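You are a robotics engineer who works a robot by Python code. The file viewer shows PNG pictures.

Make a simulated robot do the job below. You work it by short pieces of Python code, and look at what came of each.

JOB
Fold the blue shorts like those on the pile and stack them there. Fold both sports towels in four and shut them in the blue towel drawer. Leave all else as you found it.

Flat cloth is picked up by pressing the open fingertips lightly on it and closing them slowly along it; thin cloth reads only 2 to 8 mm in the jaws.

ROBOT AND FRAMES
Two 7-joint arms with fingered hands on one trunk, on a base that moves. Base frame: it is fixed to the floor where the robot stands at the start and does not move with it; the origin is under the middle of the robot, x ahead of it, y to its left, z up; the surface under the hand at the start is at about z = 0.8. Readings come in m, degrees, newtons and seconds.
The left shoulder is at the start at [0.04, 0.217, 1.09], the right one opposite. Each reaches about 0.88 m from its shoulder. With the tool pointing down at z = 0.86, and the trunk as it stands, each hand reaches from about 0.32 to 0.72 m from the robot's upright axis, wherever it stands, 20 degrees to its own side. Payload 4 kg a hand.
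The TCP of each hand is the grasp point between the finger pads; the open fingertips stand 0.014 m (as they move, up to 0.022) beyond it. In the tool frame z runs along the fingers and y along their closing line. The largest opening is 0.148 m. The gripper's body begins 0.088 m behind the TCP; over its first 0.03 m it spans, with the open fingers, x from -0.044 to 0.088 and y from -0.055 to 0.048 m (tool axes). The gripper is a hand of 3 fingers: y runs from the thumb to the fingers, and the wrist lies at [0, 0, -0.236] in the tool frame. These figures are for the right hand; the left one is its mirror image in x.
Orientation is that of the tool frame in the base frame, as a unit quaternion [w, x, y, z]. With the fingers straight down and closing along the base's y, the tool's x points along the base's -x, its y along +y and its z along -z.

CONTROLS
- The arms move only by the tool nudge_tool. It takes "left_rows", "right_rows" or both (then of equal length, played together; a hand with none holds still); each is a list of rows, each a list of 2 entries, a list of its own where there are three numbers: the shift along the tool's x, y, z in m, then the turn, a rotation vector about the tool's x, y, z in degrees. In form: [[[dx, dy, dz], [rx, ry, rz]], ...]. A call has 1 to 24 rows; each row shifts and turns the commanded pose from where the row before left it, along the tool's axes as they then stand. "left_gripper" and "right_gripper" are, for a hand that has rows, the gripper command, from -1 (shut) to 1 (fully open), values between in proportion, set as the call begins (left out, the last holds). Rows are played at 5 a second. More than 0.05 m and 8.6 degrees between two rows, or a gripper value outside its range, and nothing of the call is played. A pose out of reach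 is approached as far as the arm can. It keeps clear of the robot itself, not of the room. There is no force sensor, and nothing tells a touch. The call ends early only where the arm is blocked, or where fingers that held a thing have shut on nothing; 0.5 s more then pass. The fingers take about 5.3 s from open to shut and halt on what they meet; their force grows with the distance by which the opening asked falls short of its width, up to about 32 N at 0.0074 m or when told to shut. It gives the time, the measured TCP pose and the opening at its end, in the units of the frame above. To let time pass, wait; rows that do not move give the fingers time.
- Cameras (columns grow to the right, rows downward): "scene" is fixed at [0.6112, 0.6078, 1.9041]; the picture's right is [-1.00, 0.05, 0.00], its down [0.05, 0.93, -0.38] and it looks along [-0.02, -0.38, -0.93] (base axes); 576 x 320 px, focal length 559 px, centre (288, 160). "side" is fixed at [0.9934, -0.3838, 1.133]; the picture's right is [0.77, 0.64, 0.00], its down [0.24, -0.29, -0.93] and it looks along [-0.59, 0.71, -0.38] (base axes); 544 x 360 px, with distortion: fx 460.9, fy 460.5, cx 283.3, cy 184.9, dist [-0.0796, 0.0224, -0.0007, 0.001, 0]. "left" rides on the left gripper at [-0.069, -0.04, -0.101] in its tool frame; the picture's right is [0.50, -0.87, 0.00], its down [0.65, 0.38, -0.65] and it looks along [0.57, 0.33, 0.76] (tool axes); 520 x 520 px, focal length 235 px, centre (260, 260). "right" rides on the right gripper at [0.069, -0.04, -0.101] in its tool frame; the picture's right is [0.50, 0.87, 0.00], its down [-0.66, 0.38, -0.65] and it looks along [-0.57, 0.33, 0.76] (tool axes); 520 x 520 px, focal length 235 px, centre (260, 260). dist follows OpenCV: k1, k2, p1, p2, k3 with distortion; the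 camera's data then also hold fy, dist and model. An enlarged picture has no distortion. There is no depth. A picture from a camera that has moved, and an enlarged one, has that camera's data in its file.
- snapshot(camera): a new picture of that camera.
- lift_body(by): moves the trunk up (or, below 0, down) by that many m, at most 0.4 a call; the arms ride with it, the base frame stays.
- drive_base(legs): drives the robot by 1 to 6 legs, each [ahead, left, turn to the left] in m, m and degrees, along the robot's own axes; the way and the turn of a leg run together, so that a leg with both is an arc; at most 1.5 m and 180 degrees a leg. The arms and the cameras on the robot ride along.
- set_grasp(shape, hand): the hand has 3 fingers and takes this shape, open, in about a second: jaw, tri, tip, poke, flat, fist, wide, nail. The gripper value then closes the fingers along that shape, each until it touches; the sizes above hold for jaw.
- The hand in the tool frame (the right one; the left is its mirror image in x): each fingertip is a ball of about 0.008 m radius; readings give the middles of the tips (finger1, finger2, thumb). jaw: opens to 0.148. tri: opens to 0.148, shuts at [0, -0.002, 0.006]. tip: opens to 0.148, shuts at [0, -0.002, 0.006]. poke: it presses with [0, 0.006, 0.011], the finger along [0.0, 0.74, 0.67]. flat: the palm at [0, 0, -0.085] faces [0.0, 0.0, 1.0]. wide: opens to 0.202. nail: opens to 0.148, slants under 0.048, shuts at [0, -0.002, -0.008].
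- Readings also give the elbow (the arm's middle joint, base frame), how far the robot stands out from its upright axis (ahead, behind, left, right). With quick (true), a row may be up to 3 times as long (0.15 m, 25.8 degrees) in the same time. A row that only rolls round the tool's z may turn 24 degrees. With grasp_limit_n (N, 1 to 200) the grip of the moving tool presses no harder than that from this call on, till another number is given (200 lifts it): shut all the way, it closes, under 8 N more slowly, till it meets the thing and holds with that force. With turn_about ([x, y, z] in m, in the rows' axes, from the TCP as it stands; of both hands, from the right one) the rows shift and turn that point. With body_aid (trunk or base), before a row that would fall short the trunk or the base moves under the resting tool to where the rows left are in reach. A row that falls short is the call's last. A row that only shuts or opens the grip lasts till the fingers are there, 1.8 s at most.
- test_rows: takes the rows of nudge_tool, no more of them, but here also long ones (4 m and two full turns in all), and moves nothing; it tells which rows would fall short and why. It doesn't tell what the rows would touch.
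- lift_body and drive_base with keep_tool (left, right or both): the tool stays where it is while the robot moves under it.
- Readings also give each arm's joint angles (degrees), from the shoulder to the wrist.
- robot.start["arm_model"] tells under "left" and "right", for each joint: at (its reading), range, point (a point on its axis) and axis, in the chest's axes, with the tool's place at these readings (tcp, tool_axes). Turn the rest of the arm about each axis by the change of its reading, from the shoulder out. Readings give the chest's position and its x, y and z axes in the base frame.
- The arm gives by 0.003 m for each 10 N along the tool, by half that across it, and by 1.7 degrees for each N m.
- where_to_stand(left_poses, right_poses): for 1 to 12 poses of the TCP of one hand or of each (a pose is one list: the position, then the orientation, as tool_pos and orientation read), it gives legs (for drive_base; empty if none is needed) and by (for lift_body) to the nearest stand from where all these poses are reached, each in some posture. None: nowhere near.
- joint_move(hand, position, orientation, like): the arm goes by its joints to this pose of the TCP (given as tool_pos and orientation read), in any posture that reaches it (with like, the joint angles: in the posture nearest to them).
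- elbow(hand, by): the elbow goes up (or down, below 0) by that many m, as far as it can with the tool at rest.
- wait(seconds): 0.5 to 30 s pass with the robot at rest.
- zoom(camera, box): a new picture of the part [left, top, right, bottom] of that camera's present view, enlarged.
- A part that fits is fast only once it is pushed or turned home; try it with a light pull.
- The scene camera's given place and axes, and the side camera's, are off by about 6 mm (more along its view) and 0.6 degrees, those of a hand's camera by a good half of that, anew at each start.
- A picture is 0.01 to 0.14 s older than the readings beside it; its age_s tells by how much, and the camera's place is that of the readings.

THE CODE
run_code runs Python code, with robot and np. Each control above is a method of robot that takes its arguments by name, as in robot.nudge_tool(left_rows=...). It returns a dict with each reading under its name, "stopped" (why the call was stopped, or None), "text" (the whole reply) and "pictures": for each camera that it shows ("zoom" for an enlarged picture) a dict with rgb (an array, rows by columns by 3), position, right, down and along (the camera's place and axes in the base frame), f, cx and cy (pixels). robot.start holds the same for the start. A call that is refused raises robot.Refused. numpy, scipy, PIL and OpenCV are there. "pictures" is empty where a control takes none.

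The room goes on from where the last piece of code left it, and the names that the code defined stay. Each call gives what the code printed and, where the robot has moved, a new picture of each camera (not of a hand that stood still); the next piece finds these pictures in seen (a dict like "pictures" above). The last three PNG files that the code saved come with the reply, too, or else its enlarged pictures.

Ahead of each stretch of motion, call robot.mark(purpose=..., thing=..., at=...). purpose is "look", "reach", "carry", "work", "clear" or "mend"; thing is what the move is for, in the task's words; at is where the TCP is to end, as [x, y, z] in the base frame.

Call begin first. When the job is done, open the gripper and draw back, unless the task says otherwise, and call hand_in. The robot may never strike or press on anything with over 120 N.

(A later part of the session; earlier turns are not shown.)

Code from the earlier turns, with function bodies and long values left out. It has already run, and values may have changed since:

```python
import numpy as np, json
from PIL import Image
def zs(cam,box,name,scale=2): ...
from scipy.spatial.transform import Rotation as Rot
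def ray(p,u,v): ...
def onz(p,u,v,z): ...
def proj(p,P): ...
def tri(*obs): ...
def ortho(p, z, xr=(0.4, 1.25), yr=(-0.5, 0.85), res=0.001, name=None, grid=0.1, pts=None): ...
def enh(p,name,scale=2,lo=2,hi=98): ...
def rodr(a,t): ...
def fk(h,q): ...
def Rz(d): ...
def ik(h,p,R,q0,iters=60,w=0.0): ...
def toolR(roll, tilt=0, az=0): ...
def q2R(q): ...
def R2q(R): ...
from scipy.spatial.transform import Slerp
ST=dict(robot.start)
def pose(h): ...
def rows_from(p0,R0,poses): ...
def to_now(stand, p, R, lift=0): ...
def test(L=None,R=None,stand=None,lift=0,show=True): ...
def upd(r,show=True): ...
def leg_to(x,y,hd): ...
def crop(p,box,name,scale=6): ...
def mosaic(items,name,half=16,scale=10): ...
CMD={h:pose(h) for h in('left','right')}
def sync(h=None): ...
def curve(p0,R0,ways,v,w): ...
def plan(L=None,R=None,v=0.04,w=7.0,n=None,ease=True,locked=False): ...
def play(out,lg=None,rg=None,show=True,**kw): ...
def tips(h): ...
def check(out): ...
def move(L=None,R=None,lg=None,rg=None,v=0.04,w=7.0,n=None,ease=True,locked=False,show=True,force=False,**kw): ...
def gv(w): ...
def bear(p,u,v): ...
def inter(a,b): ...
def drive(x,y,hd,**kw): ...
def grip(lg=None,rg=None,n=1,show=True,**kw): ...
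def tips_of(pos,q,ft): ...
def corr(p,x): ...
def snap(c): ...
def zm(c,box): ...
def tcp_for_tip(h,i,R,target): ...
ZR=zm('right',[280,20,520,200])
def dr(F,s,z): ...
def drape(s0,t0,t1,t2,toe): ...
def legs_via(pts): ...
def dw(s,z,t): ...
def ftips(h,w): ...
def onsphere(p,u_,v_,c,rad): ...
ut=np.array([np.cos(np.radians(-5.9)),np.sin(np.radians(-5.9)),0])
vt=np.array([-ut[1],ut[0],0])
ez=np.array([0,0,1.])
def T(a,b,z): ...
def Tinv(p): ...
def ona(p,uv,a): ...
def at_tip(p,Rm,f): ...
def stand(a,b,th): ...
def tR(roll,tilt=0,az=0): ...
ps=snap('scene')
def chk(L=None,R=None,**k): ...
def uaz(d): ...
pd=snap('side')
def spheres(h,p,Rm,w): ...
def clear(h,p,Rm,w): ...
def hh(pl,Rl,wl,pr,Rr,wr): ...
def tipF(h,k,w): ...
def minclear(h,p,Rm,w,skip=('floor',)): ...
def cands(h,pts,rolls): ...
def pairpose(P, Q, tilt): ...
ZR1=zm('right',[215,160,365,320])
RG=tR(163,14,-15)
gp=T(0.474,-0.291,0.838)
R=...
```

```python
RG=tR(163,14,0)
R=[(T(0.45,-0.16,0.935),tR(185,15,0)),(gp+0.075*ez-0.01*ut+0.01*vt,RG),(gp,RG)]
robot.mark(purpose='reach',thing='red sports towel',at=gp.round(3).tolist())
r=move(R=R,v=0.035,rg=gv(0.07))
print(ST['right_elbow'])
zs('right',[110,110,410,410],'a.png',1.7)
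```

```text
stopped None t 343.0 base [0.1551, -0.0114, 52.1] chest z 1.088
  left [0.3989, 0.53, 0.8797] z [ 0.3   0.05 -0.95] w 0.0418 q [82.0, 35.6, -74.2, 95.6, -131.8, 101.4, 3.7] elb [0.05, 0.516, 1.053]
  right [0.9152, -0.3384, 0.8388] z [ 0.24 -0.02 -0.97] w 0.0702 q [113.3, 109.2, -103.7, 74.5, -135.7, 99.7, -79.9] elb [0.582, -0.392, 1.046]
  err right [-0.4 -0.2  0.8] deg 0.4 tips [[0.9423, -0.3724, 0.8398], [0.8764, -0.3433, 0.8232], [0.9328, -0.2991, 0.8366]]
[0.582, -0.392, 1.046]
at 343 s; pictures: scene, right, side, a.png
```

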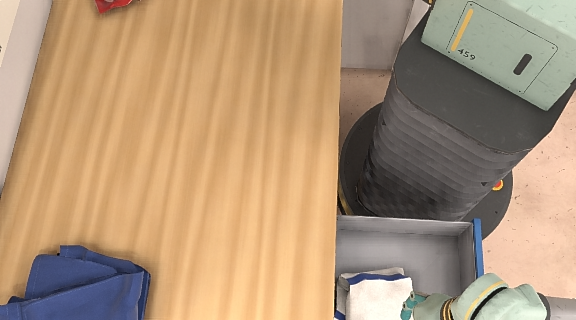

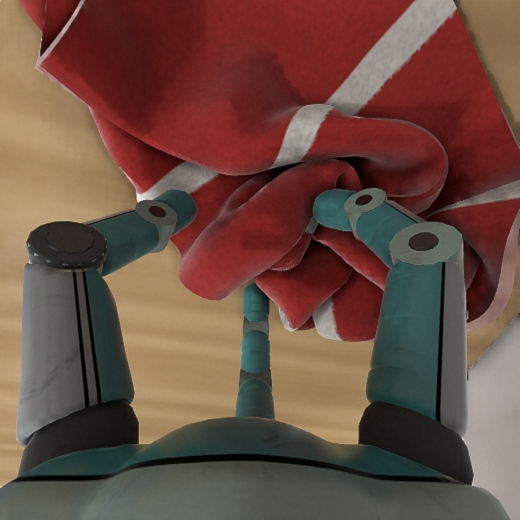

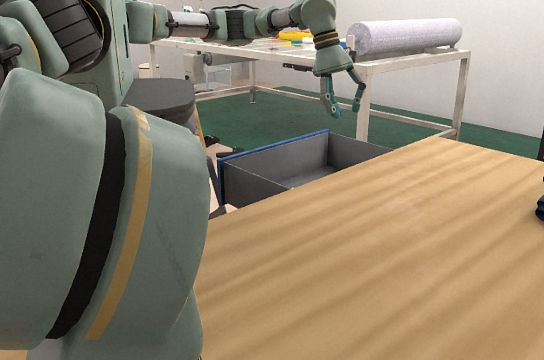

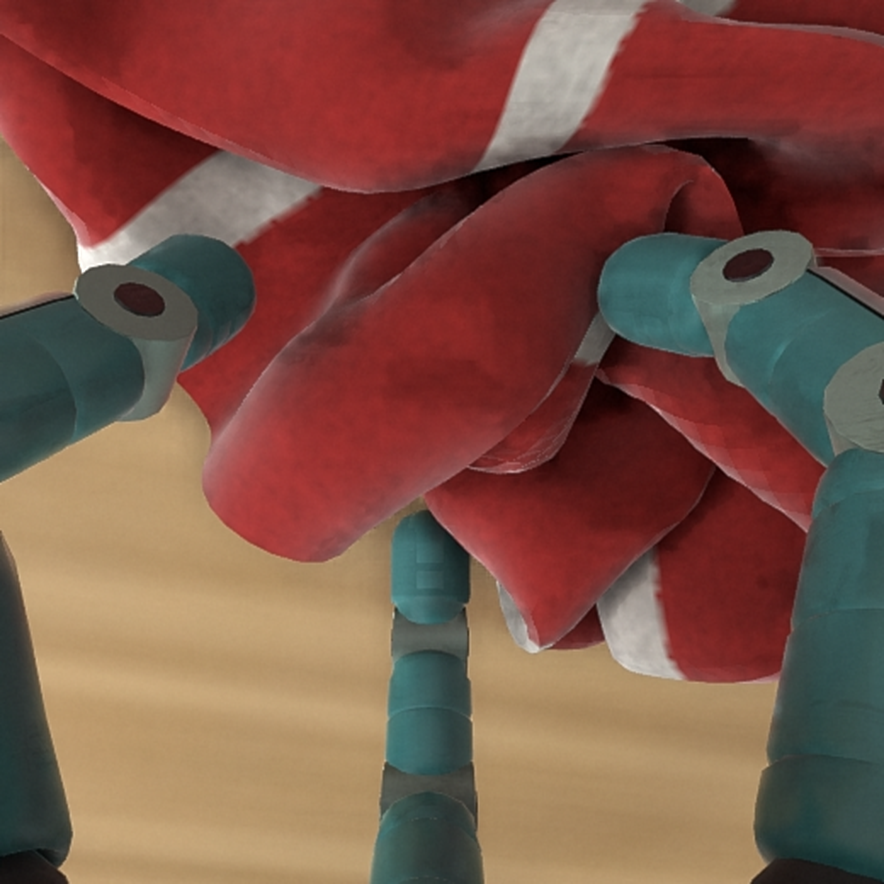

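```python
r=grip(rg=-0.97,n=13,grasp_limit_n=20)
print(ST['right_width'])
def rob(x,y,z):
    bx,by,bh=ST['robot x, y, heading'];return Rz(bh)@np.array([x,y,0])+[bx,by,z]
R=[(gp+0.10*ez-0.02*ut+0.01*vt,RG),(T(0.36,-0.17,1.14),tR(163,25,0)),(T(0.24,-0.02,1.33),tR(163,45,10))]
L=[(rob(0.42,0.27,0.95),tR(140,15,20))]
chk(L,R,v=0.035);
```

```text
stopped None t 348.0 base [0.1551, -0.0114, 52.2] chest z 1.088
  left [0.3989, 0.53, 0.8795] z [ 0.3   0.05 -0.95] w 0.0418 q [82.0, 35.6, -74.3, 95.6, -131.8, 101.4, 3.7] elb [0.05, 0.516, 1.053]
  right [0.9156, -0.338, 0.8385] z [ 0.24 -0.02 -0.97] w 0.0166 q [113.4, 109.2, -103.8, 74.5, -135.6, 99.6, -79.8] elb [0.582, -0.392, 1.046]
  tips right [[0.0156, 0.0083, 0.0051], [-0.0137, 0.0101, 0.0048], [-0.0002, -0.011, 0.0052]] err [0.  0.2 0.5]
0.0166
19 every row is in reach
at 348 s; pictures: scene, right, side
```

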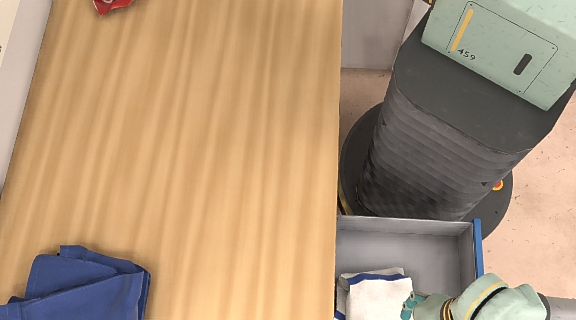

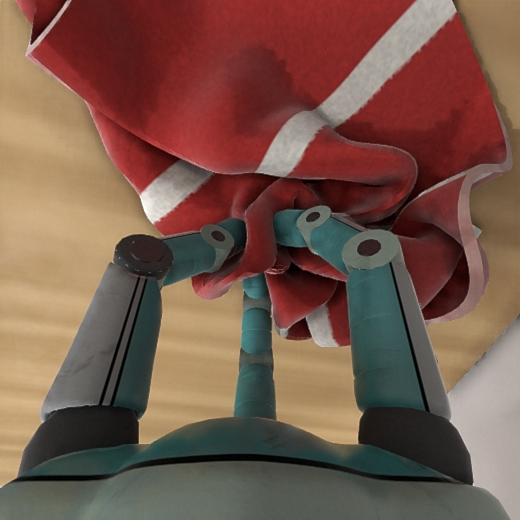

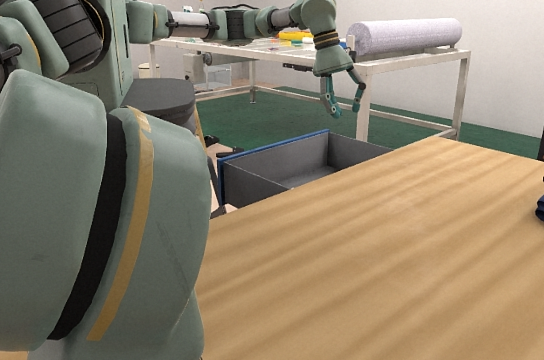

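```python
robot.mark(purpose='carry',thing='red sports towel',at=R[-1][0].round(3).tolist())
r=move(L,R,v=0.035)
print(ST['right_width'],ST['right_elbow'])
S3=stand(-0.27,0.045,4);Sm=stand(-0.305,-0.015,30)
print(legs_via([Sm,S3]))
r2=test(R=[CMD['right']],stand=S3,show=False);print(r2['text'][:200])
```

```text
stopped None t 353.2 base [0.1551, -0.0114, 52.2] chest z 1.0881
  left [0.1996, 0.4858, 0.9497] z [ 0.26  0.06 -0.96] w 0.0418 q [85.9, 63.5, -65.3, 126.6, -123.8, 115.3, 16.5] elb [-0.125, 0.495, 1.088]
  right [0.7096, -0.0458, 1.3302] z [ 0.7   0.06 -0.71] w 0.0169 q [14.8, 133.9, 34.4, 102.6, -124.1, 132.4, -44.0] elb [0.524, -0.299, 1.352]
  err left [ 0.4 -0.2 -0.3] deg 0.3 tips [[0.174, 0.4939, 0.937], [0.2089, 0.459, 0.9439], [0.2214, 0.5063, 0.9505]]
  err right [-1.1 -1.2  0.2] deg 0.4 tips [[0.7217, -0.0585, 1.3345], [0.7009, -0.0496, 1.3172], [0.7159, -0.0354, 1.3299]]
0.0169 [0.524, -0.299, 1.352]
[[0.028465273841879593, 0.013388211623024265, -28.1], [0.0514533060923824, 0.04755222761647885, -26.0]]
right hand would fall short: row 1 (row 1: joint 2 at its end (1 is at the shoulder); short by 0.087 m and 12.0 degrees; another posture of the arm reaches the last pose; with body_aid the robot looks
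at 353 s; pictures: scene, right, left, side
```

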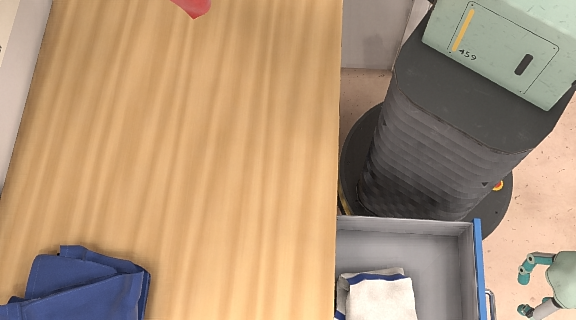

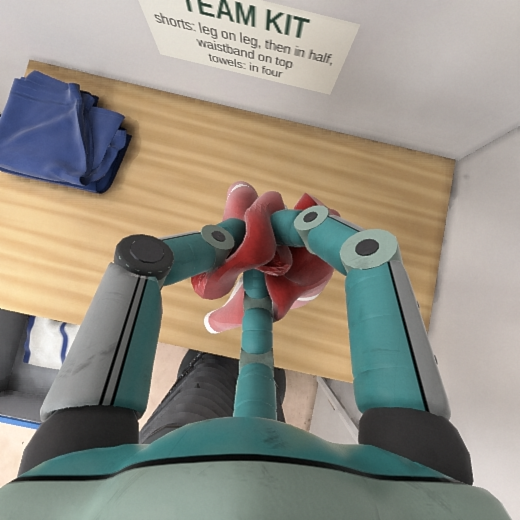

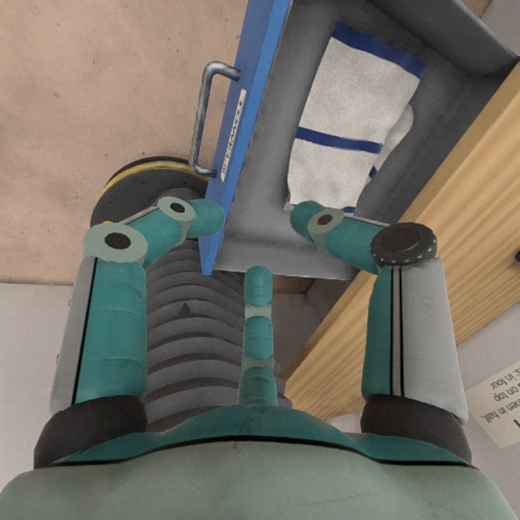

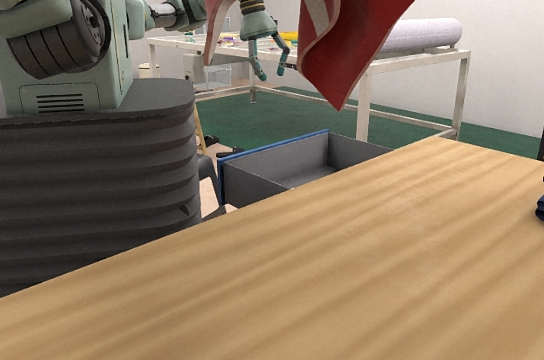

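```python
def toC(p,Rm):
    A=np.array(ST['chest axes']);return A@(p-np.array(ST['chest position'])),A@Rm
def fromC(p):
    A=np.array(ST['chest axes']);return A.T@p+np.array(ST['chest position'])
tp=T(0.20,0.09,1.25);tRm=tR(163,32,25)
q0=np.array(ST['right_joint angles'])
for seed in([125,60,-85,105,-115,120,-20],[135,65,-95,105,-115,120,-20]):
    q1,e=ik('right',*toC(tp,tRm),seed);print(q1.round(1),round(e,4))
    for s in np.linspace(0,1,7):
        pp,RR,pts,axs=fk('right',q0+(q1-q0)*s);print('   ',Tinv(fromC(pp)).round(3),'elbow',Tinv(fromC(pts[3])).round(2))
```

```text
[ 156.8   53.5 -105.2  105.7 -135.9  149.1  -31.9] 0.0002
    [ 0.238 -0.027  1.332] elbow [ 0.08 -0.3   1.35]
    [ 0.288 -0.125  1.256] elbow [ 0.11 -0.37  1.26]
    [ 0.31  -0.121  1.166] elbow [ 0.15 -0.37  1.16]
    [ 0.304 -0.046  1.121] elbow [ 0.2  -0.32  1.11]
    [0.272 0.04  1.133] elbow [ 0.23 -0.25  1.13]
    [0.231 0.092 1.183] elbow [ 0.23 -0.19  1.21]
    [0.2  0.09 1.25] elbow [ 0.18 -0.18  1.31]
[ 159.    53.1 -108.4  105.7 -132.   145.2  -29.3] 0.0001
    [ 0.238 -0.027  1.332] elbow [ 0.08 -0.3   1.35]
    [ 0.288 -0.125  1.255] elbow [ 0.11 -0.37  1.25]
    [ 0.311 -0.118  1.164] elbow [ 0.15 -0.37  1.16]
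    [ 0.303 -0.04   1.119] elbow [ 0.2  -0.32  1.11]
    [0.269 0.046 1.133] elbow [ 0.23 -0.25  1.13]
    [0.228 0.096 1.183] elbow [ 0.23 -0.19  1.21]
    [0.2  0.09 1.25] elbow [ 0.17 -0.19  1.31]
at 353 s; pictures: none, as the robot has not moved
```

```python
res=[]
for tl,az in[(32,25),(45,25),(55,30),(45,0),(60,10)]:
  tRm=tR(163,tl,az)
  for a in(60,80,100,120,140):
    for c in(-10,-40,-70):
        q1,e=ik('right',*toC(tp,tRm),[a,55,c,105,-125,125,-35])
        if e>1e-3 or q1[1]>80: continue
        P_=np.array([fromC(fk('right',q0+(q1-q0)*s)[0]) for s in np.linspace(0,1,15)])
        res.append((round(float(np.linalg.norm(np.diff(P_,axis=0),axis=1).sum()),3),round(P_[:,2].min(),2),tl,az,q1.round(0).tolist(),Tinv(fromC(fk('right',q1)[2][3])).round(2).tolist()))
res.sort()
for x in res[:10]: print(x)
```

```text
(0.54, np.float64(1.14), 55, 30, [146.0, 60.0, -86.0, 127.0, -161.0, 157.0, -29.0], [0.21, -0.19, 1.26])
(0.54, np.float64(1.14), 55, 30, [146.0, 60.0, -86.0, 127.0, -161.0, 157.0, -29.0], [0.21, -0.19, 1.26])
(0.54, np.float64(1.14), 55, 30, [146.0, 60.0, -86.0, 127.0, -161.0, 157.0, -29.0], [0.21, -0.19, 1.26])
(0.54, np.float64(1.14), 55, 30, [146.0, 60.0, -86.0, 127.0, -161.0, 157.0, -29.0], [0.21, -0.19, 1.26])
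(0.54, np.float64(1.14), 55, 30, [146.0, 60.0, -86.0, 127.0, -161.0, 157.0, -29.0], [0.21, -0.19, 1.26])
(0.54, np.float64(1.14), 55, 30, [146.0, 60.0, -86.0, 127.0, -161.0, 157.0, -29.0], [0.21, -0.19, 1.26])
(0.54, np.float64(1.14), 55, 30, [146.0, 60.0, -86.0, 127.0, -161.0, 157.0, -29.0], [0.21, -0.19, 1.26])
(0.54, np.float64(1.14), 55, 30, [146.0, 60.0, -86.0, 127.0, -161.0, 157.0, -29.0], [0.21, -0.19, 1.26])
(0.54, np.float64(1.14), 55, 30, [146.0, 60.0, -86.0, 127.0, -161.0, 157.0, -29.0], [0.21, -0.19, 1.26])
(0.54, np.float64(1.14), 55, 30, [146.0, 60.0, -86.0, 127.0, -161.0, 157.0, -29.0], [0.21, -0.19, 1.26])
at 353 s; pictures: none, as the robot has not moved
```

```python
tRm=tR(163,38,25);tp=T(0.20,0.09,1.25)
q1,e=ik('right',*toC(tp,tRm),[125,55,-70,105,-125,125,-35]);print(q1.round(0),e)
qq=Rot.from_matrix(tRm).as_quat();quat=[float(qq[3]),*map(float,qq[:3])]
robot.mark(purpose='carry',thing='red sports towel',at=tp.round(3).tolist())
r=upd(robot.joint_move(hand='right',position=tp.tolist(),orientation=quat,like=q1.tolist()));sync()
S3=stand(-0.292,0.012,18)
r2=test(R=[CMD['right']],stand=S3,show=False);print(r2['text'][:200])
if r2['text'].startswith('every') and not r['stopped']:
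    r=upd(robot.drive_base(legs=legs_via([stand(-0.308,-0.025,38),S3]),keep_tool='right'));sync()
ps=snap('scene'); pd=snap('side')
Image.fromarray(ps['rgb']).resize((1152,640),Image.LANCZOS).save('a.png')
Image.fromarray(pd['rgb']).resize((1088,720),Image.LANCZOS).save('b.png')
```

```text
[ 153.   55.  -98.  111. -146.  155.  -34.] 0.00020787936906296975
Traceback (most recent call last):
  File "code151", line 6, in <module>
    r=upd(robot.joint_move(hand='right',position=tp.tolist(),orientation=quat,like=q1.tolist()));sync()
          ~~~~~~~~~~~~~~~~^^^^^^^^^^^^^^^^^^^^^^^^^^^^^^^^^^^^^^^^^^^^^^^^^^^^^^^^^^^^^^^^^^^^^
Refused: it found no way there; nothing moved
at 353 s; pictures: scene, side
```

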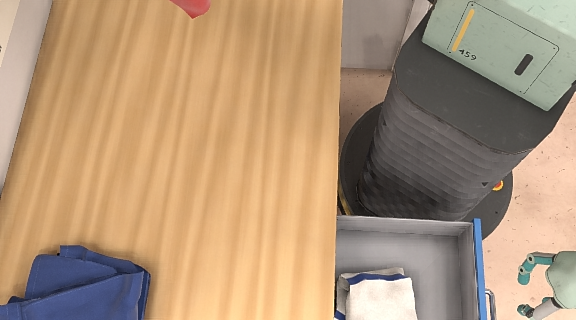

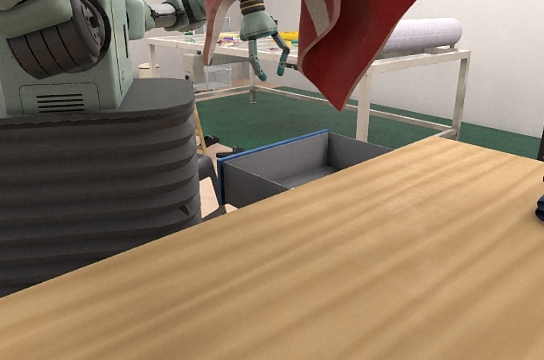

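```python
res=[]
for z in(1.14,1.17,1.2):
 for a_,b_ in[(0.2,0.09),(0.24,0.0),(0.2,0.16)]:
  for tl,az in[(15,25),(25,40),(38,25),(38,60)]:
    tp=T(a_,b_,z);tRm=tR(163,tl,az)
    q1,e=ik('right',*toC(tp,tRm),[100,55,-50,105,-125,125,-35])
    if e>1e-3 or q1[1]>85: continue
    P_=np.array([fromC(fk('right',q0+(q1-q0)*s)[0]) for s in np.linspace(0,1,15)])
    d=P_[-1]-P_[0];t=np.clip((P_-P_[0])@d/(d@d),0,1);dev=np.linalg.norm(P_-P_[0]-np.outer(t,d),axis=1).max()
    res.append((round(z-float(P_[:,2].min()),3),round(float(dev),3),round(float(np.linalg.norm(np.diff(P_,axis=0),axis=1).sum()),3),z,a_,b_,tl,az,q1.round(0).tolist()))
res.sort()
for x in res[:16]: print(x)
```

```text
(0.015, 0.154, 0.428, 1.14, 0.2, 0.09, 38, 60, [105.0, 74.0, -49.0, 128.0, -135.0, 138.0, -14.0])
(0.016, 0.136, 0.361, 1.17, 0.24, 0.0, 38, 60, [113.0, 85.0, -49.0, 119.0, -137.0, 148.0, -38.0])
(0.029, 0.179, 0.511, 1.14, 0.2, 0.16, 38, 60, [105.0, 64.0, -55.0, 122.0, -141.0, 136.0, -10.0])
(0.032, 0.164, 0.439, 1.17, 0.2, 0.09, 38, 60, [113.0, 71.0, -54.0, 123.0, -137.0, 143.0, -19.0])
(0.039, 0.154, 0.394, 1.2, 0.24, 0.0, 38, 60, [125.0, 81.0, -58.0, 114.0, -145.0, 158.0, -47.0])
(0.04, 0.166, 0.461, 1.14, 0.24, 0.0, 25, 40, [145.0, 79.0, -92.0, 119.0, -148.0, 161.0, -47.0])
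(0.041, 0.183, 0.493, 1.14, 0.2, 0.09, 25, 40, [124.0, 66.0, -75.0, 119.0, -145.0, 156.0, -28.0])
(0.044, 0.167, 0.469, 1.14, 0.24, 0.0, 38, 25, [150.0, 79.0, -96.0, 132.0, -157.0, 161.0, -43.0])
(0.045, 0.185, 0.518, 1.17, 0.2, 0.16, 38, 60, [111.0, 62.0, -57.0, 118.0, -141.0, 139.0, -14.0])
(0.051, 0.173, 0.455, 1.2, 0.2, 0.09, 38, 60, [121.0, 69.0, -58.0, 118.0, -139.0, 148.0, -23.0])
(0.051, 0.189, 0.51, 1.14, 0.2, 0.09, 38, 25, [130.0, 63.0, -82.0, 130.0, -156.0, 159.0, -25.0])
(0.052, 0.203, 0.562, 1.14, 0.2, 0.16, 25, 40, [119.0, 56.0, -75.0, 112.0, -146.0, 150.0, -22.0])
(0.055, 0.193, 0.522, 1.14, 0.2, 0.09, 15, 25, [131.0, 61.0, -87.0, 110.0, -143.0, 161.0, -36.0])
(0.061, 0.168, 0.502, 1.14, 0.24, 0.0, 15, 25, [158.0, 73.0, -113.0, 112.0, -142.0, 161.0, -50.0])
(0.061, 0.192, 0.506, 1.17, 0.2, 0.09, 25, 40, [131.0, 63.0, -79.0, 114.0, -145.0, 159.0, -32.0])
(0.064, 0.172, 0.482, 1.17, 0.24, 0.0, 25, 40, [156.0, 76.0, -102.0, 114.0, -146.0, 161.0, -49.0])
at 353 s; pictures: none, as the robot has not moved
```

```python
tRm=tR(163,38,60);tp=T(0.20,0.09,1.17)
q1,e=ik('right',*toC(tp,tRm),[100,55,-50,105,-125,125,-35]);print(q1.round(0),e)
qq=Rot.from_matrix(tRm).as_quat();quat=[float(qq[3]),*map(float,qq[:3])]
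robot.mark(purpose='carry',thing='red sports towel',at=tp.round(3).tolist())
r=upd(robot.joint_move(hand='right',position=tp.tolist(),orientation=quat,like=q1.tolist()));sync()
S3=stand(-0.292,0.012,18)
r2=test(R=[CMD['right']],stand=S3,show=False);print(r2['text'][:200])
if r2['text'].startswith('every') and not r['stopped']:
    r=upd(robot.drive_base(legs=legs_via([stand(-0.308,-0.025,38),S3]),keep_tool='right'));sync()
ps=snap('scene'); pd=snap('side')
Image.fromarray(ps['rgb']).resize((1152,640),Image.LANCZOS).save('a.png')
Image.fromarray(pd['rgb']).resize((1088,720),Image.LANCZOS).save('b.png')
```

```text
[ 113.   71.  -54.  123. -137.  143.  -19.] 9.667306155595508e-05
Traceback (most recent call last):
  File "code153", line 6, in <module>
    r=upd(robot.joint_move(hand='right',position=tp.tolist(),orientation=quat,like=q1.tolist()));sync()
          ~~~~~~~~~~~~~~~~^^^^^^^^^^^^^^^^^^^^^^^^^^^^^^^^^^^^^^^^^^^^^^^^^^^^^^^^^^^^^^^^^^^^^
Refused: it found no way there; nothing moved
at 353 s; pictures: scene, side
```

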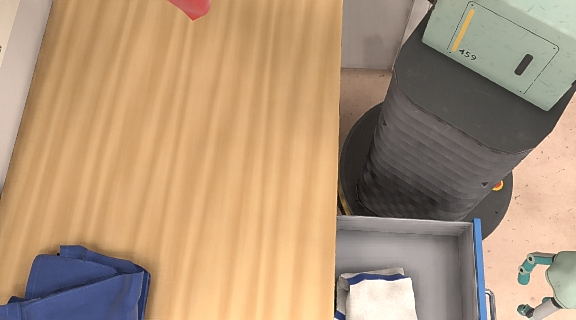

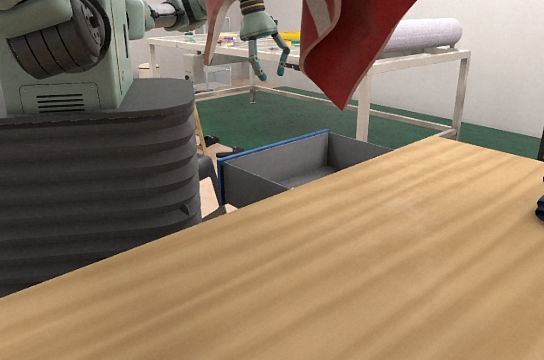

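```python
S3=stand(-0.292,0.012,18);Sm=stand(-0.308,-0.025,38)
for z in(1.22,1.28):
  for a_,b_ in[(0.21,0.06),(0.22,0.0)]:
    for tl,az in[(45,60),(50,80),(60,70)]:
        tp=T(a_,b_,z);tRm=tR(163,tl,az)
        seq=[(tp,tRm),to_now(Sm,tp,tRm),to_now(S3,tp,tRm)]
        r=robot.test_rows(right_rows=rows_from(*CMD['right'],seq));print(z,a_,b_,tl,az,r['text'].split('\n')[0][:140])
```

```text
1.22 0.21 0.06 45 60 every row is in reach
1.22 0.21 0.06 50 80 every row is in reach
1.22 0.21 0.06 60 70 every row is in reach
1.22 0.22 0.0 45 60 every row is in reach
1.22 0.22 0.0 50 80 every row is in reach
1.22 0.22 0.0 60 70 every row is in reach
1.28 0.21 0.06 45 60 every row is in reach
1.28 0.21 0.06 50 80 every row is in reach
1.28 0.21 0.06 60 70 every row is in reach
1.28 0.22 0.0 45 60 every row is in reach
1.28 0.22 0.0 50 80 every row is in reach
1.28 0.22 0.0 60 70 every row is in reach
at 357 s; pictures: scene, side
```

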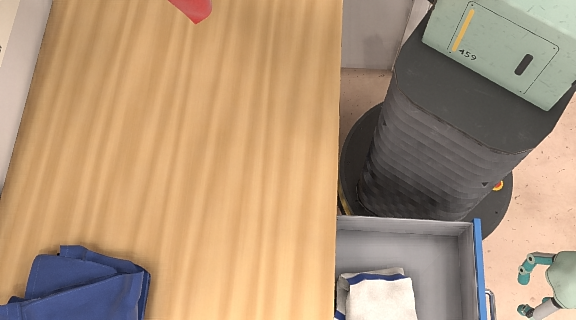

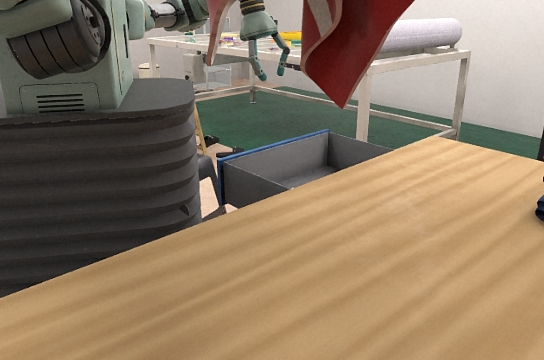

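```python
tp=T(0.24,0.0,1.16);tRm=tR(163,38,62)
robot.mark(purpose='carry',thing='red sports towel',at=tp.round(3).tolist())
r=move(R=[(tp,tRm)],v=0.035)
q0=np.array(ST['right_joint angles'])
q1,e=ik('right',*toC(tp,tRm),[100,75,-45,120,-135,145,-35]);print(q1.round(0),e,Tinv(fromC(fk('right',q1)[2][3])).round(3),Tinv(np.array(ST['right_elbow'])))
P_=np.array([fromC(fk('right',q0+(q1-q0)*s)[0]) for s in np.linspace(0,1,15)]);print(np.abs(P_-tp).max(0),P_[:,2].min())
```

```text
stopped None t 358.8 base [0.1551, -0.0114, 52.2] chest z 1.0872
  left [0.2, 0.4855, 0.9499] z [ 0.26  0.06 -0.96] w 0.0418 q [86.0, 63.5, -65.2, 126.6, -123.7, 115.4, 16.4] elb [-0.125, 0.495, 1.088]
  right [0.7121, -0.0256, 1.16] z [ 0.34  0.51 -0.79] w 0.0166 q [20.2, 92.8, 39.8, 120.0, -124.1, 134.4, -30.0] elb [0.645, -0.326, 1.131]
  err right [-0.6 -0.9  0. ] deg 0.3 tips [[0.7251, -0.0345, 1.1564], [0.7003, -0.0257, 1.15], [0.7173, -0.0137, 1.1629]]
[ 103.   86.  -40.  120. -134.  145.  -36.] 0.00010324538359004814 [ 0.219 -0.285  1.119] [ 0.20360455 -0.30669559  1.131     ]
[0.00252323 0.01183356 0.00772075] 1.1522792508334996
at 359 s; pictures: scene, right, side
```

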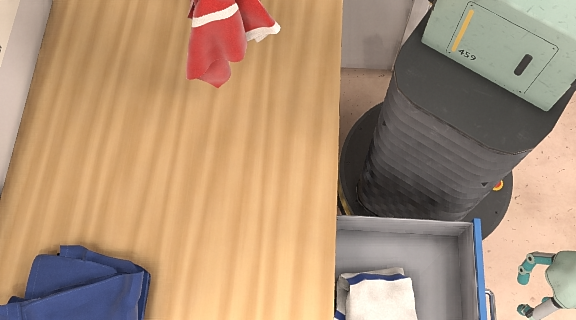

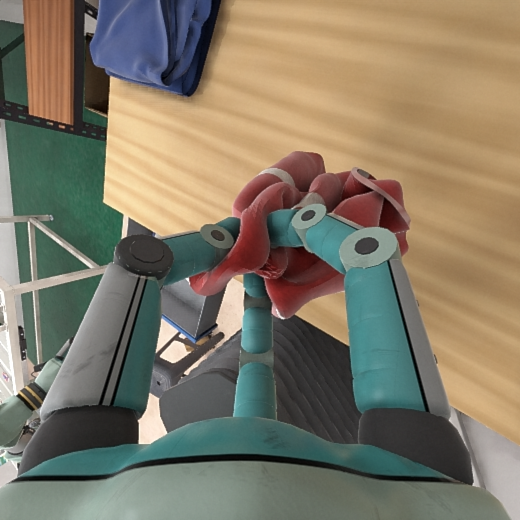

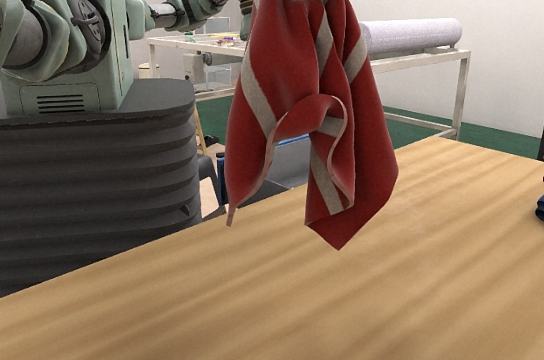

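```python
tp=T(0.21,0.09,1.165);tRm=tR(163,38,62)
robot.mark(purpose='carry',thing='red sports towel',at=tp.round(3).tolist())
r=move(R=[(T(0.23,0.04,1.15),tRm),(tp,tRm)],v=0.02)
r2=test(R=[CMD['right']],stand=S3,show=False);print(r2['text'][:200])
if ST['right_joint angles'][1]<82 and r2['text'].startswith('every'):
    r=upd(robot.drive_base(legs=legs_via([Sm,S3]),keep_tool='right'));sync()
ps=snap('scene'); pd=snap('side')
Image.fromarray(ps['rgb']).resize((1152,640),Image.LANCZOS).save('a.png')
Image.fromarray(pd['rgb']).resize((1088,720),Image.LANCZOS).save('b.png')
```

```text
stopped None t 360.6 base [0.1551, -0.0114, 52.2] chest z 1.0872
  left [0.1999, 0.4855, 0.9499] z [ 0.26  0.06 -0.96] w 0.0418 q [86.0, 63.5, -65.2, 126.7, -123.7, 115.4, 16.5] elb [-0.125, 0.495, 1.088]
  right [0.6913, 0.0669, 1.1654] z [ 0.34  0.51 -0.79] w 0.0166 q [1.7, 108.6, 42.7, 122.1, -104.8, 101.8, -2.4] elb [0.632, -0.304, 1.224]
  err right [-0.8 -1.   0.4] deg 0.2 tips [[0.7043, 0.0579, 1.1618], [0.6795, 0.0669, 1.1554], [0.6965, 0.0788, 1.1683]]
every row is in reach
right fingertips at the last pose, as now bent (base frame): [[0.542, 0.338, 1.161], [0.517, 0.328, 1.154], [0.523, 0.348, 1.167]]
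at 361 s; pictures: scene, right, side, a.png, b.png
```

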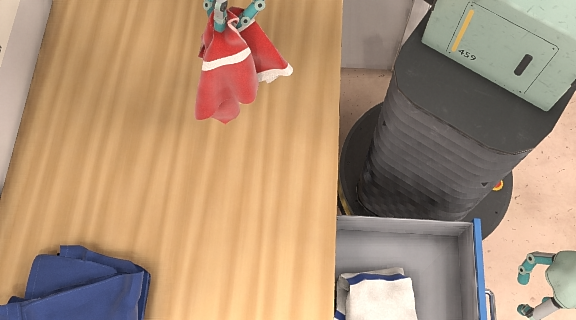

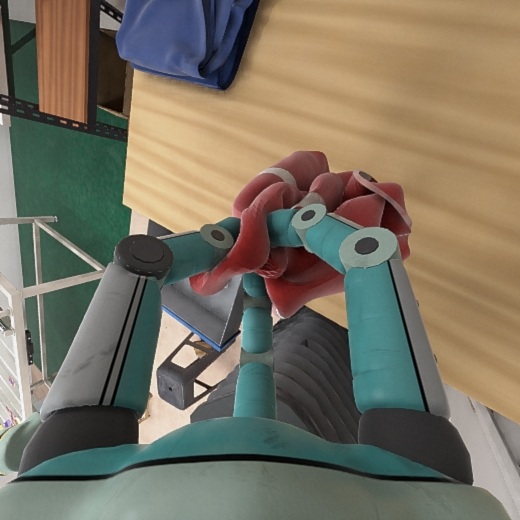

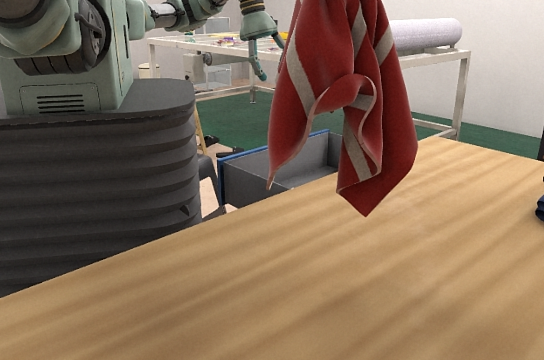

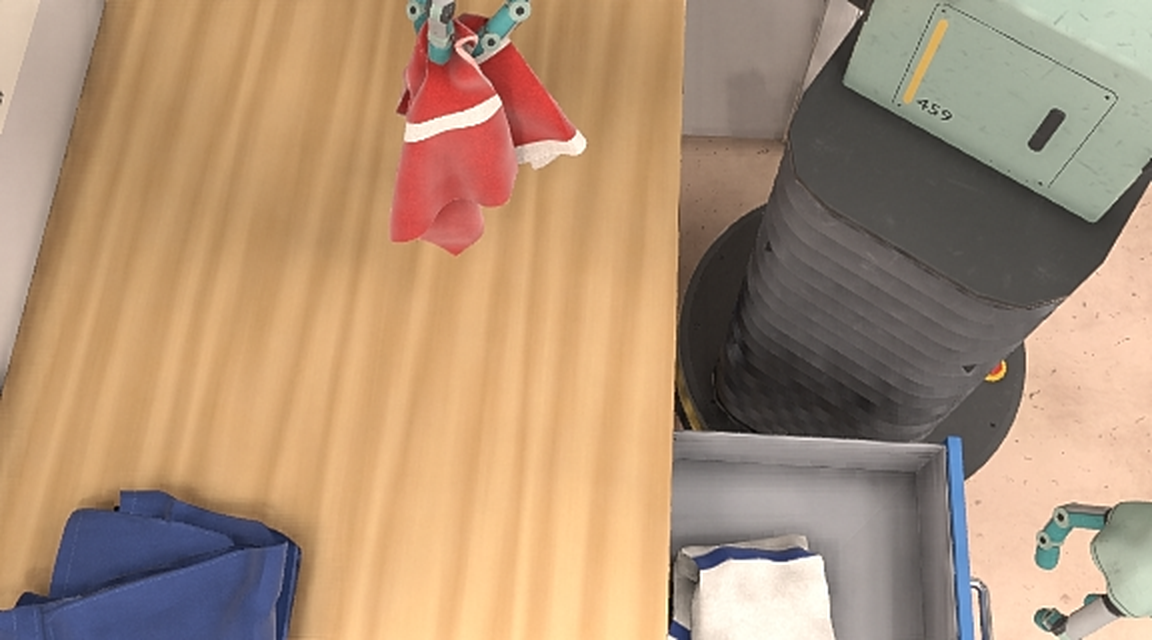

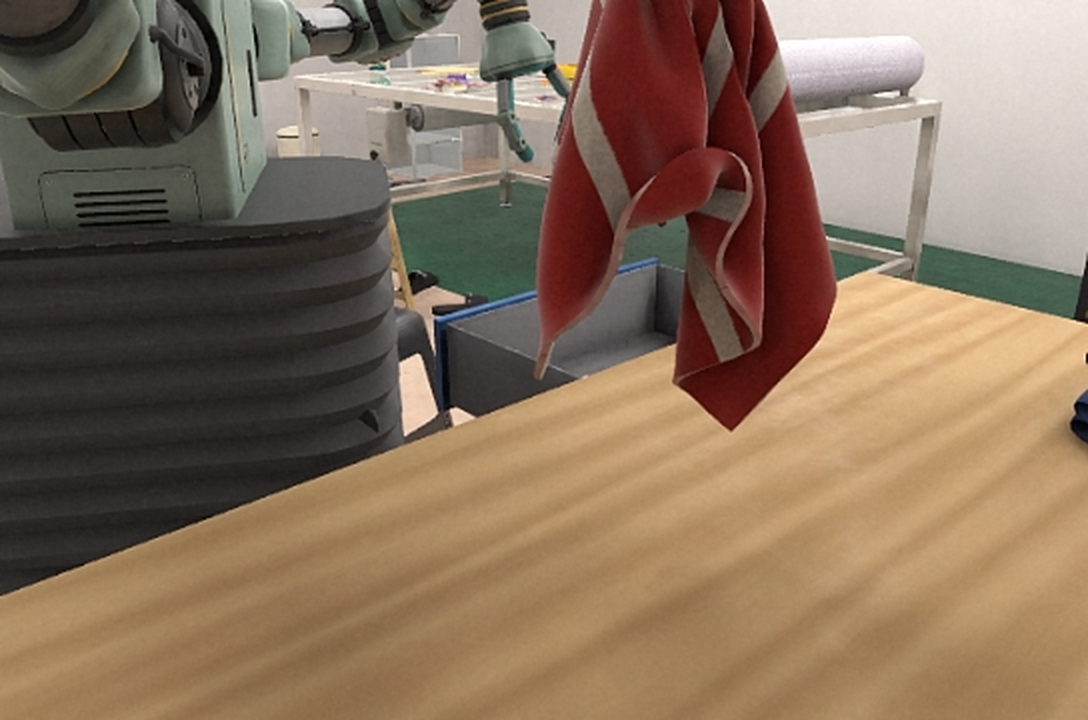

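```python
q0=np.array(ST['right_joint angles']);res=[]
for a_,b_,z in[(0.21,0.09,1.165),(0.22,0.06,1.15),(0.23,0.03,1.14),(0.22,0.07,1.12)]:
  for s1 in(60,80,100):
    tp=T(a_,b_,z)
    q1,e=ik('right',*toC(tp,tRm),[s1,75,55-s1,120,-125,130,-15])
    P_=np.array([fromC(fk('right',q0+(q1-q0)*s)[0]) for s in np.linspace(0,1,15)])
    print(a_,b_,z,q1.round(0),round(e,4),'len %.3f sink %.3f'%(np.linalg.norm(np.diff(P_,axis=0),axis=1).sum(),min(z,1.165)-P_[:,2].min()))
```

```text
0.21 0.09 1.165 [ 102.   70.  -41.  122. -145.  150.  -26.] 0.0002 len 0.196 sink 0.042
0.21 0.09 1.165 [ 104.   71.  -44.  122. -142.  148.  -24.] 0.0001 len 0.192 sink 0.041
0.21 0.09 1.165 [ 110.   73.  -52.  122. -136.  141.  -19.] 0.0001 len 0.185 sink 0.041
0.22 0.06 1.15 [  94.   76.  -33.  124. -142.  148.  -28.] 0.0001 len 0.162 sink 0.023
0.22 0.06 1.15 [  98.   77.  -37.  124. -138.  145.  -26.] 0.0002 len 0.158 sink 0.023
0.22 0.06 1.15 [ 107.   79.  -49.  124. -132.  138.  -21.] 0.0001 len 0.153 sink 0.023
0.23 0.03 1.14 [  83.   82.  -21.  124. -137.  145.  -30.] 0.0002 len 0.132 sink 0.008
0.23 0.03 1.14 [  90.   84.  -30.  124. -133.  140.  -27.] 0.0003 len 0.129 sink 0.008
0.23 0.03 1.14 [ 104.   85.  -46.  124. -128.  135.  -24.] 0.0001 len 0.132 sink 0.010
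0.22 0.07 1.12 [  83.   77.  -26.  128. -139.  141.  -22.] 0.0001 len 0.153 sink 0.009
0.22 0.07 1.12 [  87.   79.  -32.  128. -135.  136.  -19.] 0.0003 len 0.149 sink 0.009
0.22 0.07 1.12 [  99.   81.  -46.  128. -129.  129.  -15.] 0.0002 len 0.148 sink 0.010
at 361 s; pictures: none, as the robot has not moved
```

```python
done=False
for a_,b_,z,s1 in[(0.22,0.06,1.15,100),(0.23,0.03,1.14,80)]:
    tp=T(a_,b_,z);q1,e=ik('right',*toC(tp,tRm),[s1,75,55-s1,120,-125,130,-15])
    qq=Rot.from_matrix(tRm).as_quat();quat=[float(qq[3]),*map(float,qq[:3])]
    robot.mark(purpose='carry',thing='red sports towel',at=tp.round(3).tolist())
    try:
        r=upd(robot.joint_move(hand='right',position=tp.tolist(),orientation=quat,like=q1.tolist()));sync();done=True;break
    except robot.Refused as ex: print('refused',ex)
if done and ST['right_joint angles'][1]<88 and ST['right_joint angles'][0]>60:
    r=upd(robot.drive_base(legs=legs_via([Sm,S3]),keep_tool='right'));sync()
ps=snap('scene'); pd=snap('side')
Image.fromarray(ps['rgb']).resize((1152,640),Image.LANCZOS).save('a.png')
Image.fromarray(pd['rgb']).resize((1088,720),Image.LANCZOS).save('b.png')
```

```text
refused it found no way there; nothing moved
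refused it found no way there; nothing moved
at 361 s; pictures: scene, side, a.png, b.png
```

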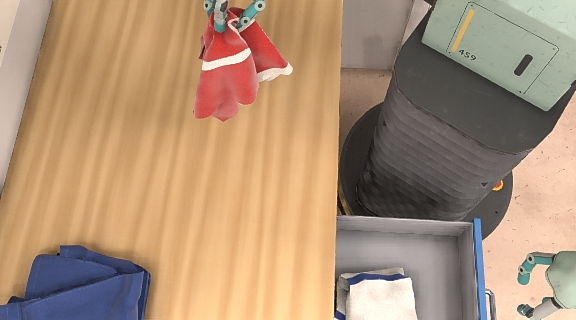

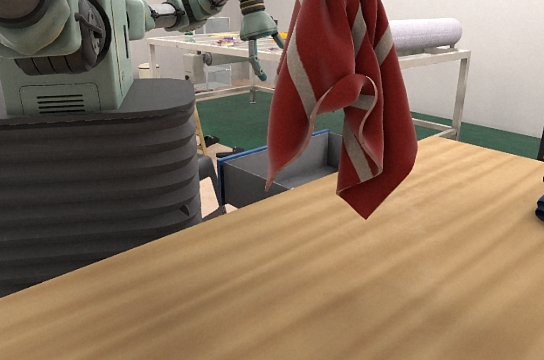

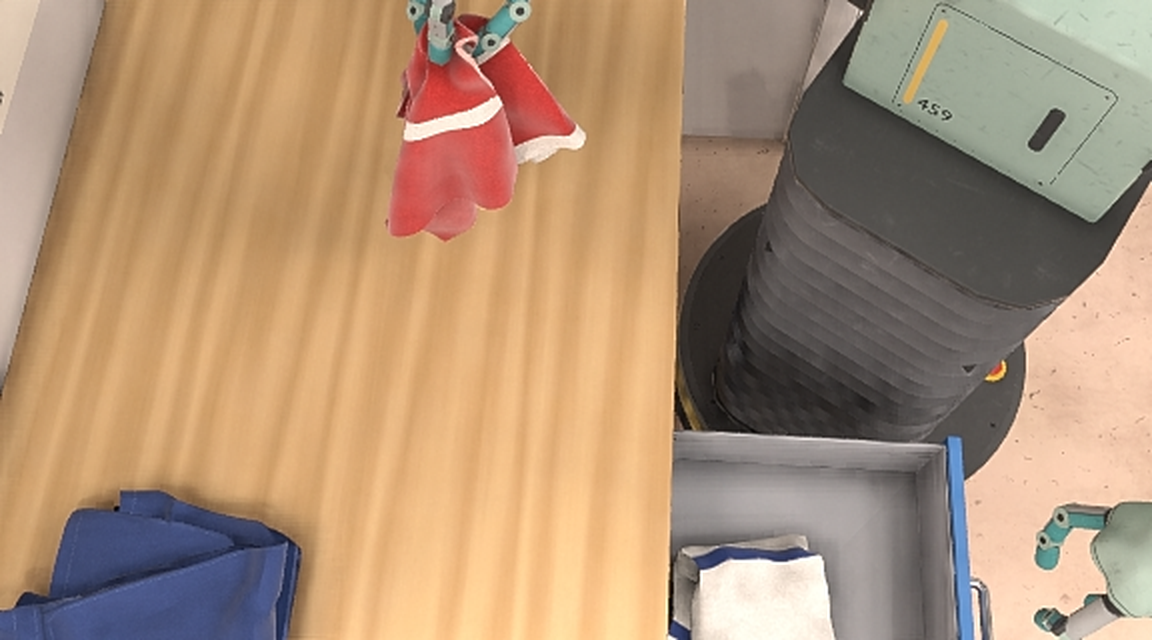

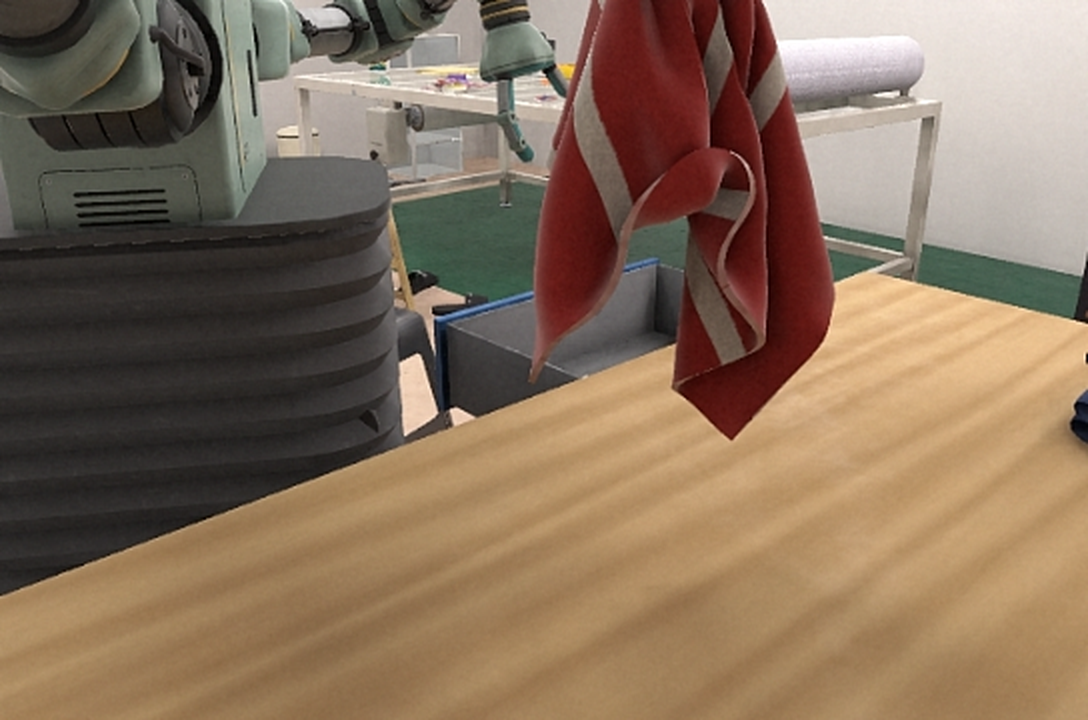

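```python
tp=T(0.245,-0.01,1.155)
robot.mark(purpose='carry',thing='red sports towel',at=tp.round(3).tolist())
r=move(R=[(tp,tRm)],v=0.02)
ez_=ST['right_elbow'][2]
r=upd(robot.elbow(hand='right',by=float(1.0-ez_)));print(r['text'][-300:])
```

```text
stopped None t 362.7 base [0.1551, -0.0114, 52.2] chest z 1.0872
  left [0.2002, 0.4855, 0.9498] z [ 0.26  0.06 -0.96] w 0.0418 q [86.0, 63.5, -65.3, 126.6, -123.7, 115.4, 16.4] elb [-0.125, 0.495, 1.0869]
  right [0.7158, -0.0368, 1.1545] z [ 0.34  0.51 -0.79] w 0.0166 q [27.7, 90.0, 34.9, 120.0, -129.9, 141.2, -35.8] elb [0.65, -0.323, 1.115]
  err right [-0.9 -1.7 -0.5] deg 0.3 tips [[0.7289, -0.0451, 1.1517], [0.704, -0.0368, 1.1445], [0.721, -0.0249, 1.1575]]
stopped None t 363.3 base [0.1551, -0.0114, 52.2] chest z 1.0872
  left [0.2001, 0.4855, 0.9498] z [ 0.26  0.06 -0.96] w 0.0418 q [86.0, 63.5, -65.3, 126.6, -123.7, 115.4, 16.4] elb [-0.125, 0.495, 1.088]
  right [0.7156, -0.0367, 1.1547] z [ 0.34  0.51 -0.79] w 0.0166 q [27.6, 90.2, 34.9, 120.0, -129.8, 141.1, -35.6] elb [0.649, -0.323, 1.116]
h, approached as far as the arm can: row 1
trunk travel left (down, up): [-0.259, 0.247]
robot x, y, heading: [0.1551, -0.0114, 52.2]
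stands out: [0.48, 0.28, 0.6, 0.65]
chest position: [0.1584, -0.008, 1.0872]
chest axes: [[0.6108, 0.7918, -0.0027], [-0.7918, 0.6108, 0.0006], [0.0022, 0.0018, 1.0]]
at 363 s; pictures: scene, right, side
```

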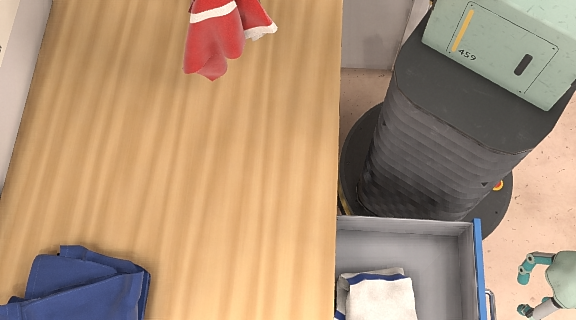

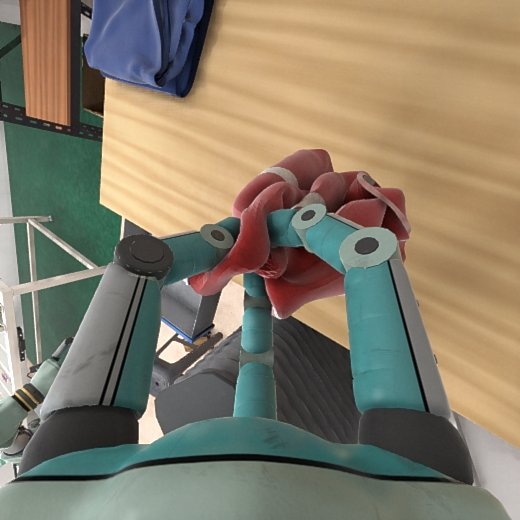

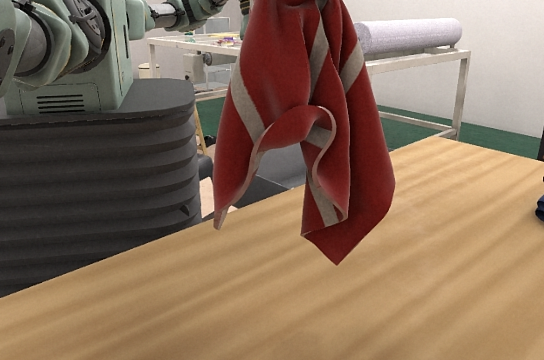

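```python
sync();pc,Rc=CMD['right'];q0=np.array(ST['right_joint angles'])
def simq(h,q,wps,n=8):
    p_,R_=CMD[h];out=[]
    for p2_,R2_ in wps:
        sl=Slerp([0,1],Rot.from_matrix([R_,R2_]))
        for s in np.linspace(0,1,n+1)[1:]:
            q,e=ik(h,*toC(p_+(p2_-p_)*s,sl(s).as_matrix()),q)
        out.append((q.round(0).tolist(),round(float(e),4)));p_,R_=p2_,R2_
    return out
for nm,wps in [('back as before',[(T(0.21,0.09,1.165),tRm)]),
   ('down',[(pc-0.04*ez,tRm)]),('tilt',[(pc,tR(163,55,62))]),('tilt az',[(pc,tR(163,50,90))]),('tilt az2',[(pc,tR(163,55,40))]),('in',[(pc+0.04*vt,tRm)]),('out',[(pc+0.04*ut,tRm)]),('near',[(pc-0.04*ut,tRm)])]:
    print(nm,simq('right',q0,wps))
```

```text
back as before [([2.0, 110.0, 40.0, 122.0, -103.0, 99.0, -1.0], 0.0)]
down [([23.0, 82.0, 39.0, 126.0, -141.0, 149.0, -41.0], 0.0002)]
tilt [([27.0, 76.0, 49.0, 130.0, -144.0, 147.0, -40.0], 0.0001)]
tilt az [([29.0, 76.0, 43.0, 111.0, -127.0, 146.0, -40.0], 0.0002)]
tilt az2 [([28.0, 87.0, 38.0, 140.0, -150.0, 145.0, -34.0], 0.0003)]
in [([17.0, 98.0, 34.0, 120.0, -115.0, 118.0, -19.0], 0.0001)]
out [([25.0, 90.0, 32.0, 113.0, -131.0, 136.0, -40.0], 0.0002)]
near [([27.0, 93.0, 36.0, 126.0, -121.0, 136.0, -24.0], 0.0001)]
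at 363 s; pictures: none, as the robot has not moved
```

```python
for tl,az,dz in[(50,90,0),(58,85,0),(62,80,0),(58,85,-0.02)]:
    Rn=tR(163,tl,az);p1=pc+dz*ez
    fin=T(0.22,0.06,1.26)
    wps=[(p1,Rn),to_now(Sm,p1,Rn),to_now(S3,p1,Rn),to_now(S3,fin,tR(163,45,60))]
    print(tl,az,dz,simq('right',q0,wps,n=20))
```

```text
50 90 0 [([29.0, 76.0, 43.0, 111.0, -127.0, 146.0, -40.0], 0.0001), ([71.0, 62.0, -11.0, 105.0, -119.0, 128.0, -33.0], 0.0), ([81.0, 41.0, -25.0, 95.0, -120.0, 126.0, -40.0], 0.0003), ([107.0, 31.0, -42.0, 96.0, -137.0, 130.0, -32.0], 0.0002)]
58 85 0 [([29.0, 69.0, 51.0, 117.0, -133.0, 147.0, -40.0], 0.0001), ([61.0, 55.0, 7.0, 112.0, -128.0, 131.0, -34.0], 0.0), ([72.0, 36.0, -11.0, 102.0, -128.0, 127.0, -40.0], 0.0002), ([105.0, 29.0, -39.0, 96.0, -143.0, 136.0, -36.0], 0.0)]
62 80 0 [([29.0, 66.0, 54.0, 121.0, -137.0, 147.0, -41.0], 0.0001), ([57.0, 52.0, 13.0, 117.0, -133.0, 132.0, -35.0], 0.0003), ([68.0, 34.0, -5.0, 108.0, -133.0, 127.0, -40.0], 0.0002), ([104.0, 28.0, -37.0, 96.0, -145.0, 138.0, -38.0], 0.0)]
58 85 -0.02 [([26.0, 66.0, 54.0, 119.0, -136.0, 149.0, -43.0], 0.0001), ([56.0, 52.0, 11.0, 114.0, -132.0, 135.0, -37.0], 0.0), ([68.0, 35.0, -7.0, 104.0, -133.0, 131.0, -43.0], 0.0002), ([104.0, 28.0, -37.0, 96.0, -147.0, 139.0, -39.0], 0.0)]
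at 363 s; pictures: none, as the robot has not moved
```

```python
Rn=tR(163,55,87)
r=move(R=[(pc,Rn)],n=4)
if ST['right_joint angles'][1]<80:
    r=upd(robot.drive_base(legs=legs_via([Sm,S3]),keep_tool='right'));sync()
ps=snap('scene'); pd=snap('side')
Image.fromarray(ps['rgb']).resize((1152,640),Image.LANCZOS).save('a.png')
Image.fromarray(pd['rgb']).resize((1088,720),Image.LANCZOS).save('b.png')
```

```text
stopped None t 368.5 base [0.1551, -0.0114, 52.2] chest z 1.0864
  left [0.2002, 0.4855, 0.9498] z [ 0.26  0.06 -0.96] w 0.0418 q [86.1, 63.4, -65.2, 126.6, -123.7, 115.5, 16.4] elb [-0.125, 0.495, 1.087]
  right [0.7154, -0.0357, 1.1544] z [ 0.13  0.81 -0.57] w 0.0162 q [25.0, 72.9, 51.5, 114.5, -127.7, 143.7, -38.1] elb [0.666, -0.286, 1.018]
  err right [-0.2  1.  -0.3] deg 0.3 tips [[0.7288, -0.0394, 1.1482], [0.7018, -0.034, 1.1471], [0.72, -0.025, 1.1608]]
stopped None t 375.2 base [0.1825, 0.0435, 12.2] chest z 1.0879
  left [0.5385, 0.3949, 0.9492] z [ 0.23 -0.11 -0.97] w 0.0418 q [86.1, 63.4, -65.5, 126.6, -123.7, 115.8, 16.3] elb [0.296, 0.611, 1.088]
  right [0.7147, -0.0368, 1.1548] z [ 0.13  0.81 -0.57] w 0.0162 q [76.3, 42.8, -20.4, 100.6, -117.1, 119.3, -35.8] elb [0.589, -0.336, 1.051]
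at 375 s; pictures: scene, right, left, side, a.png, b.png
```

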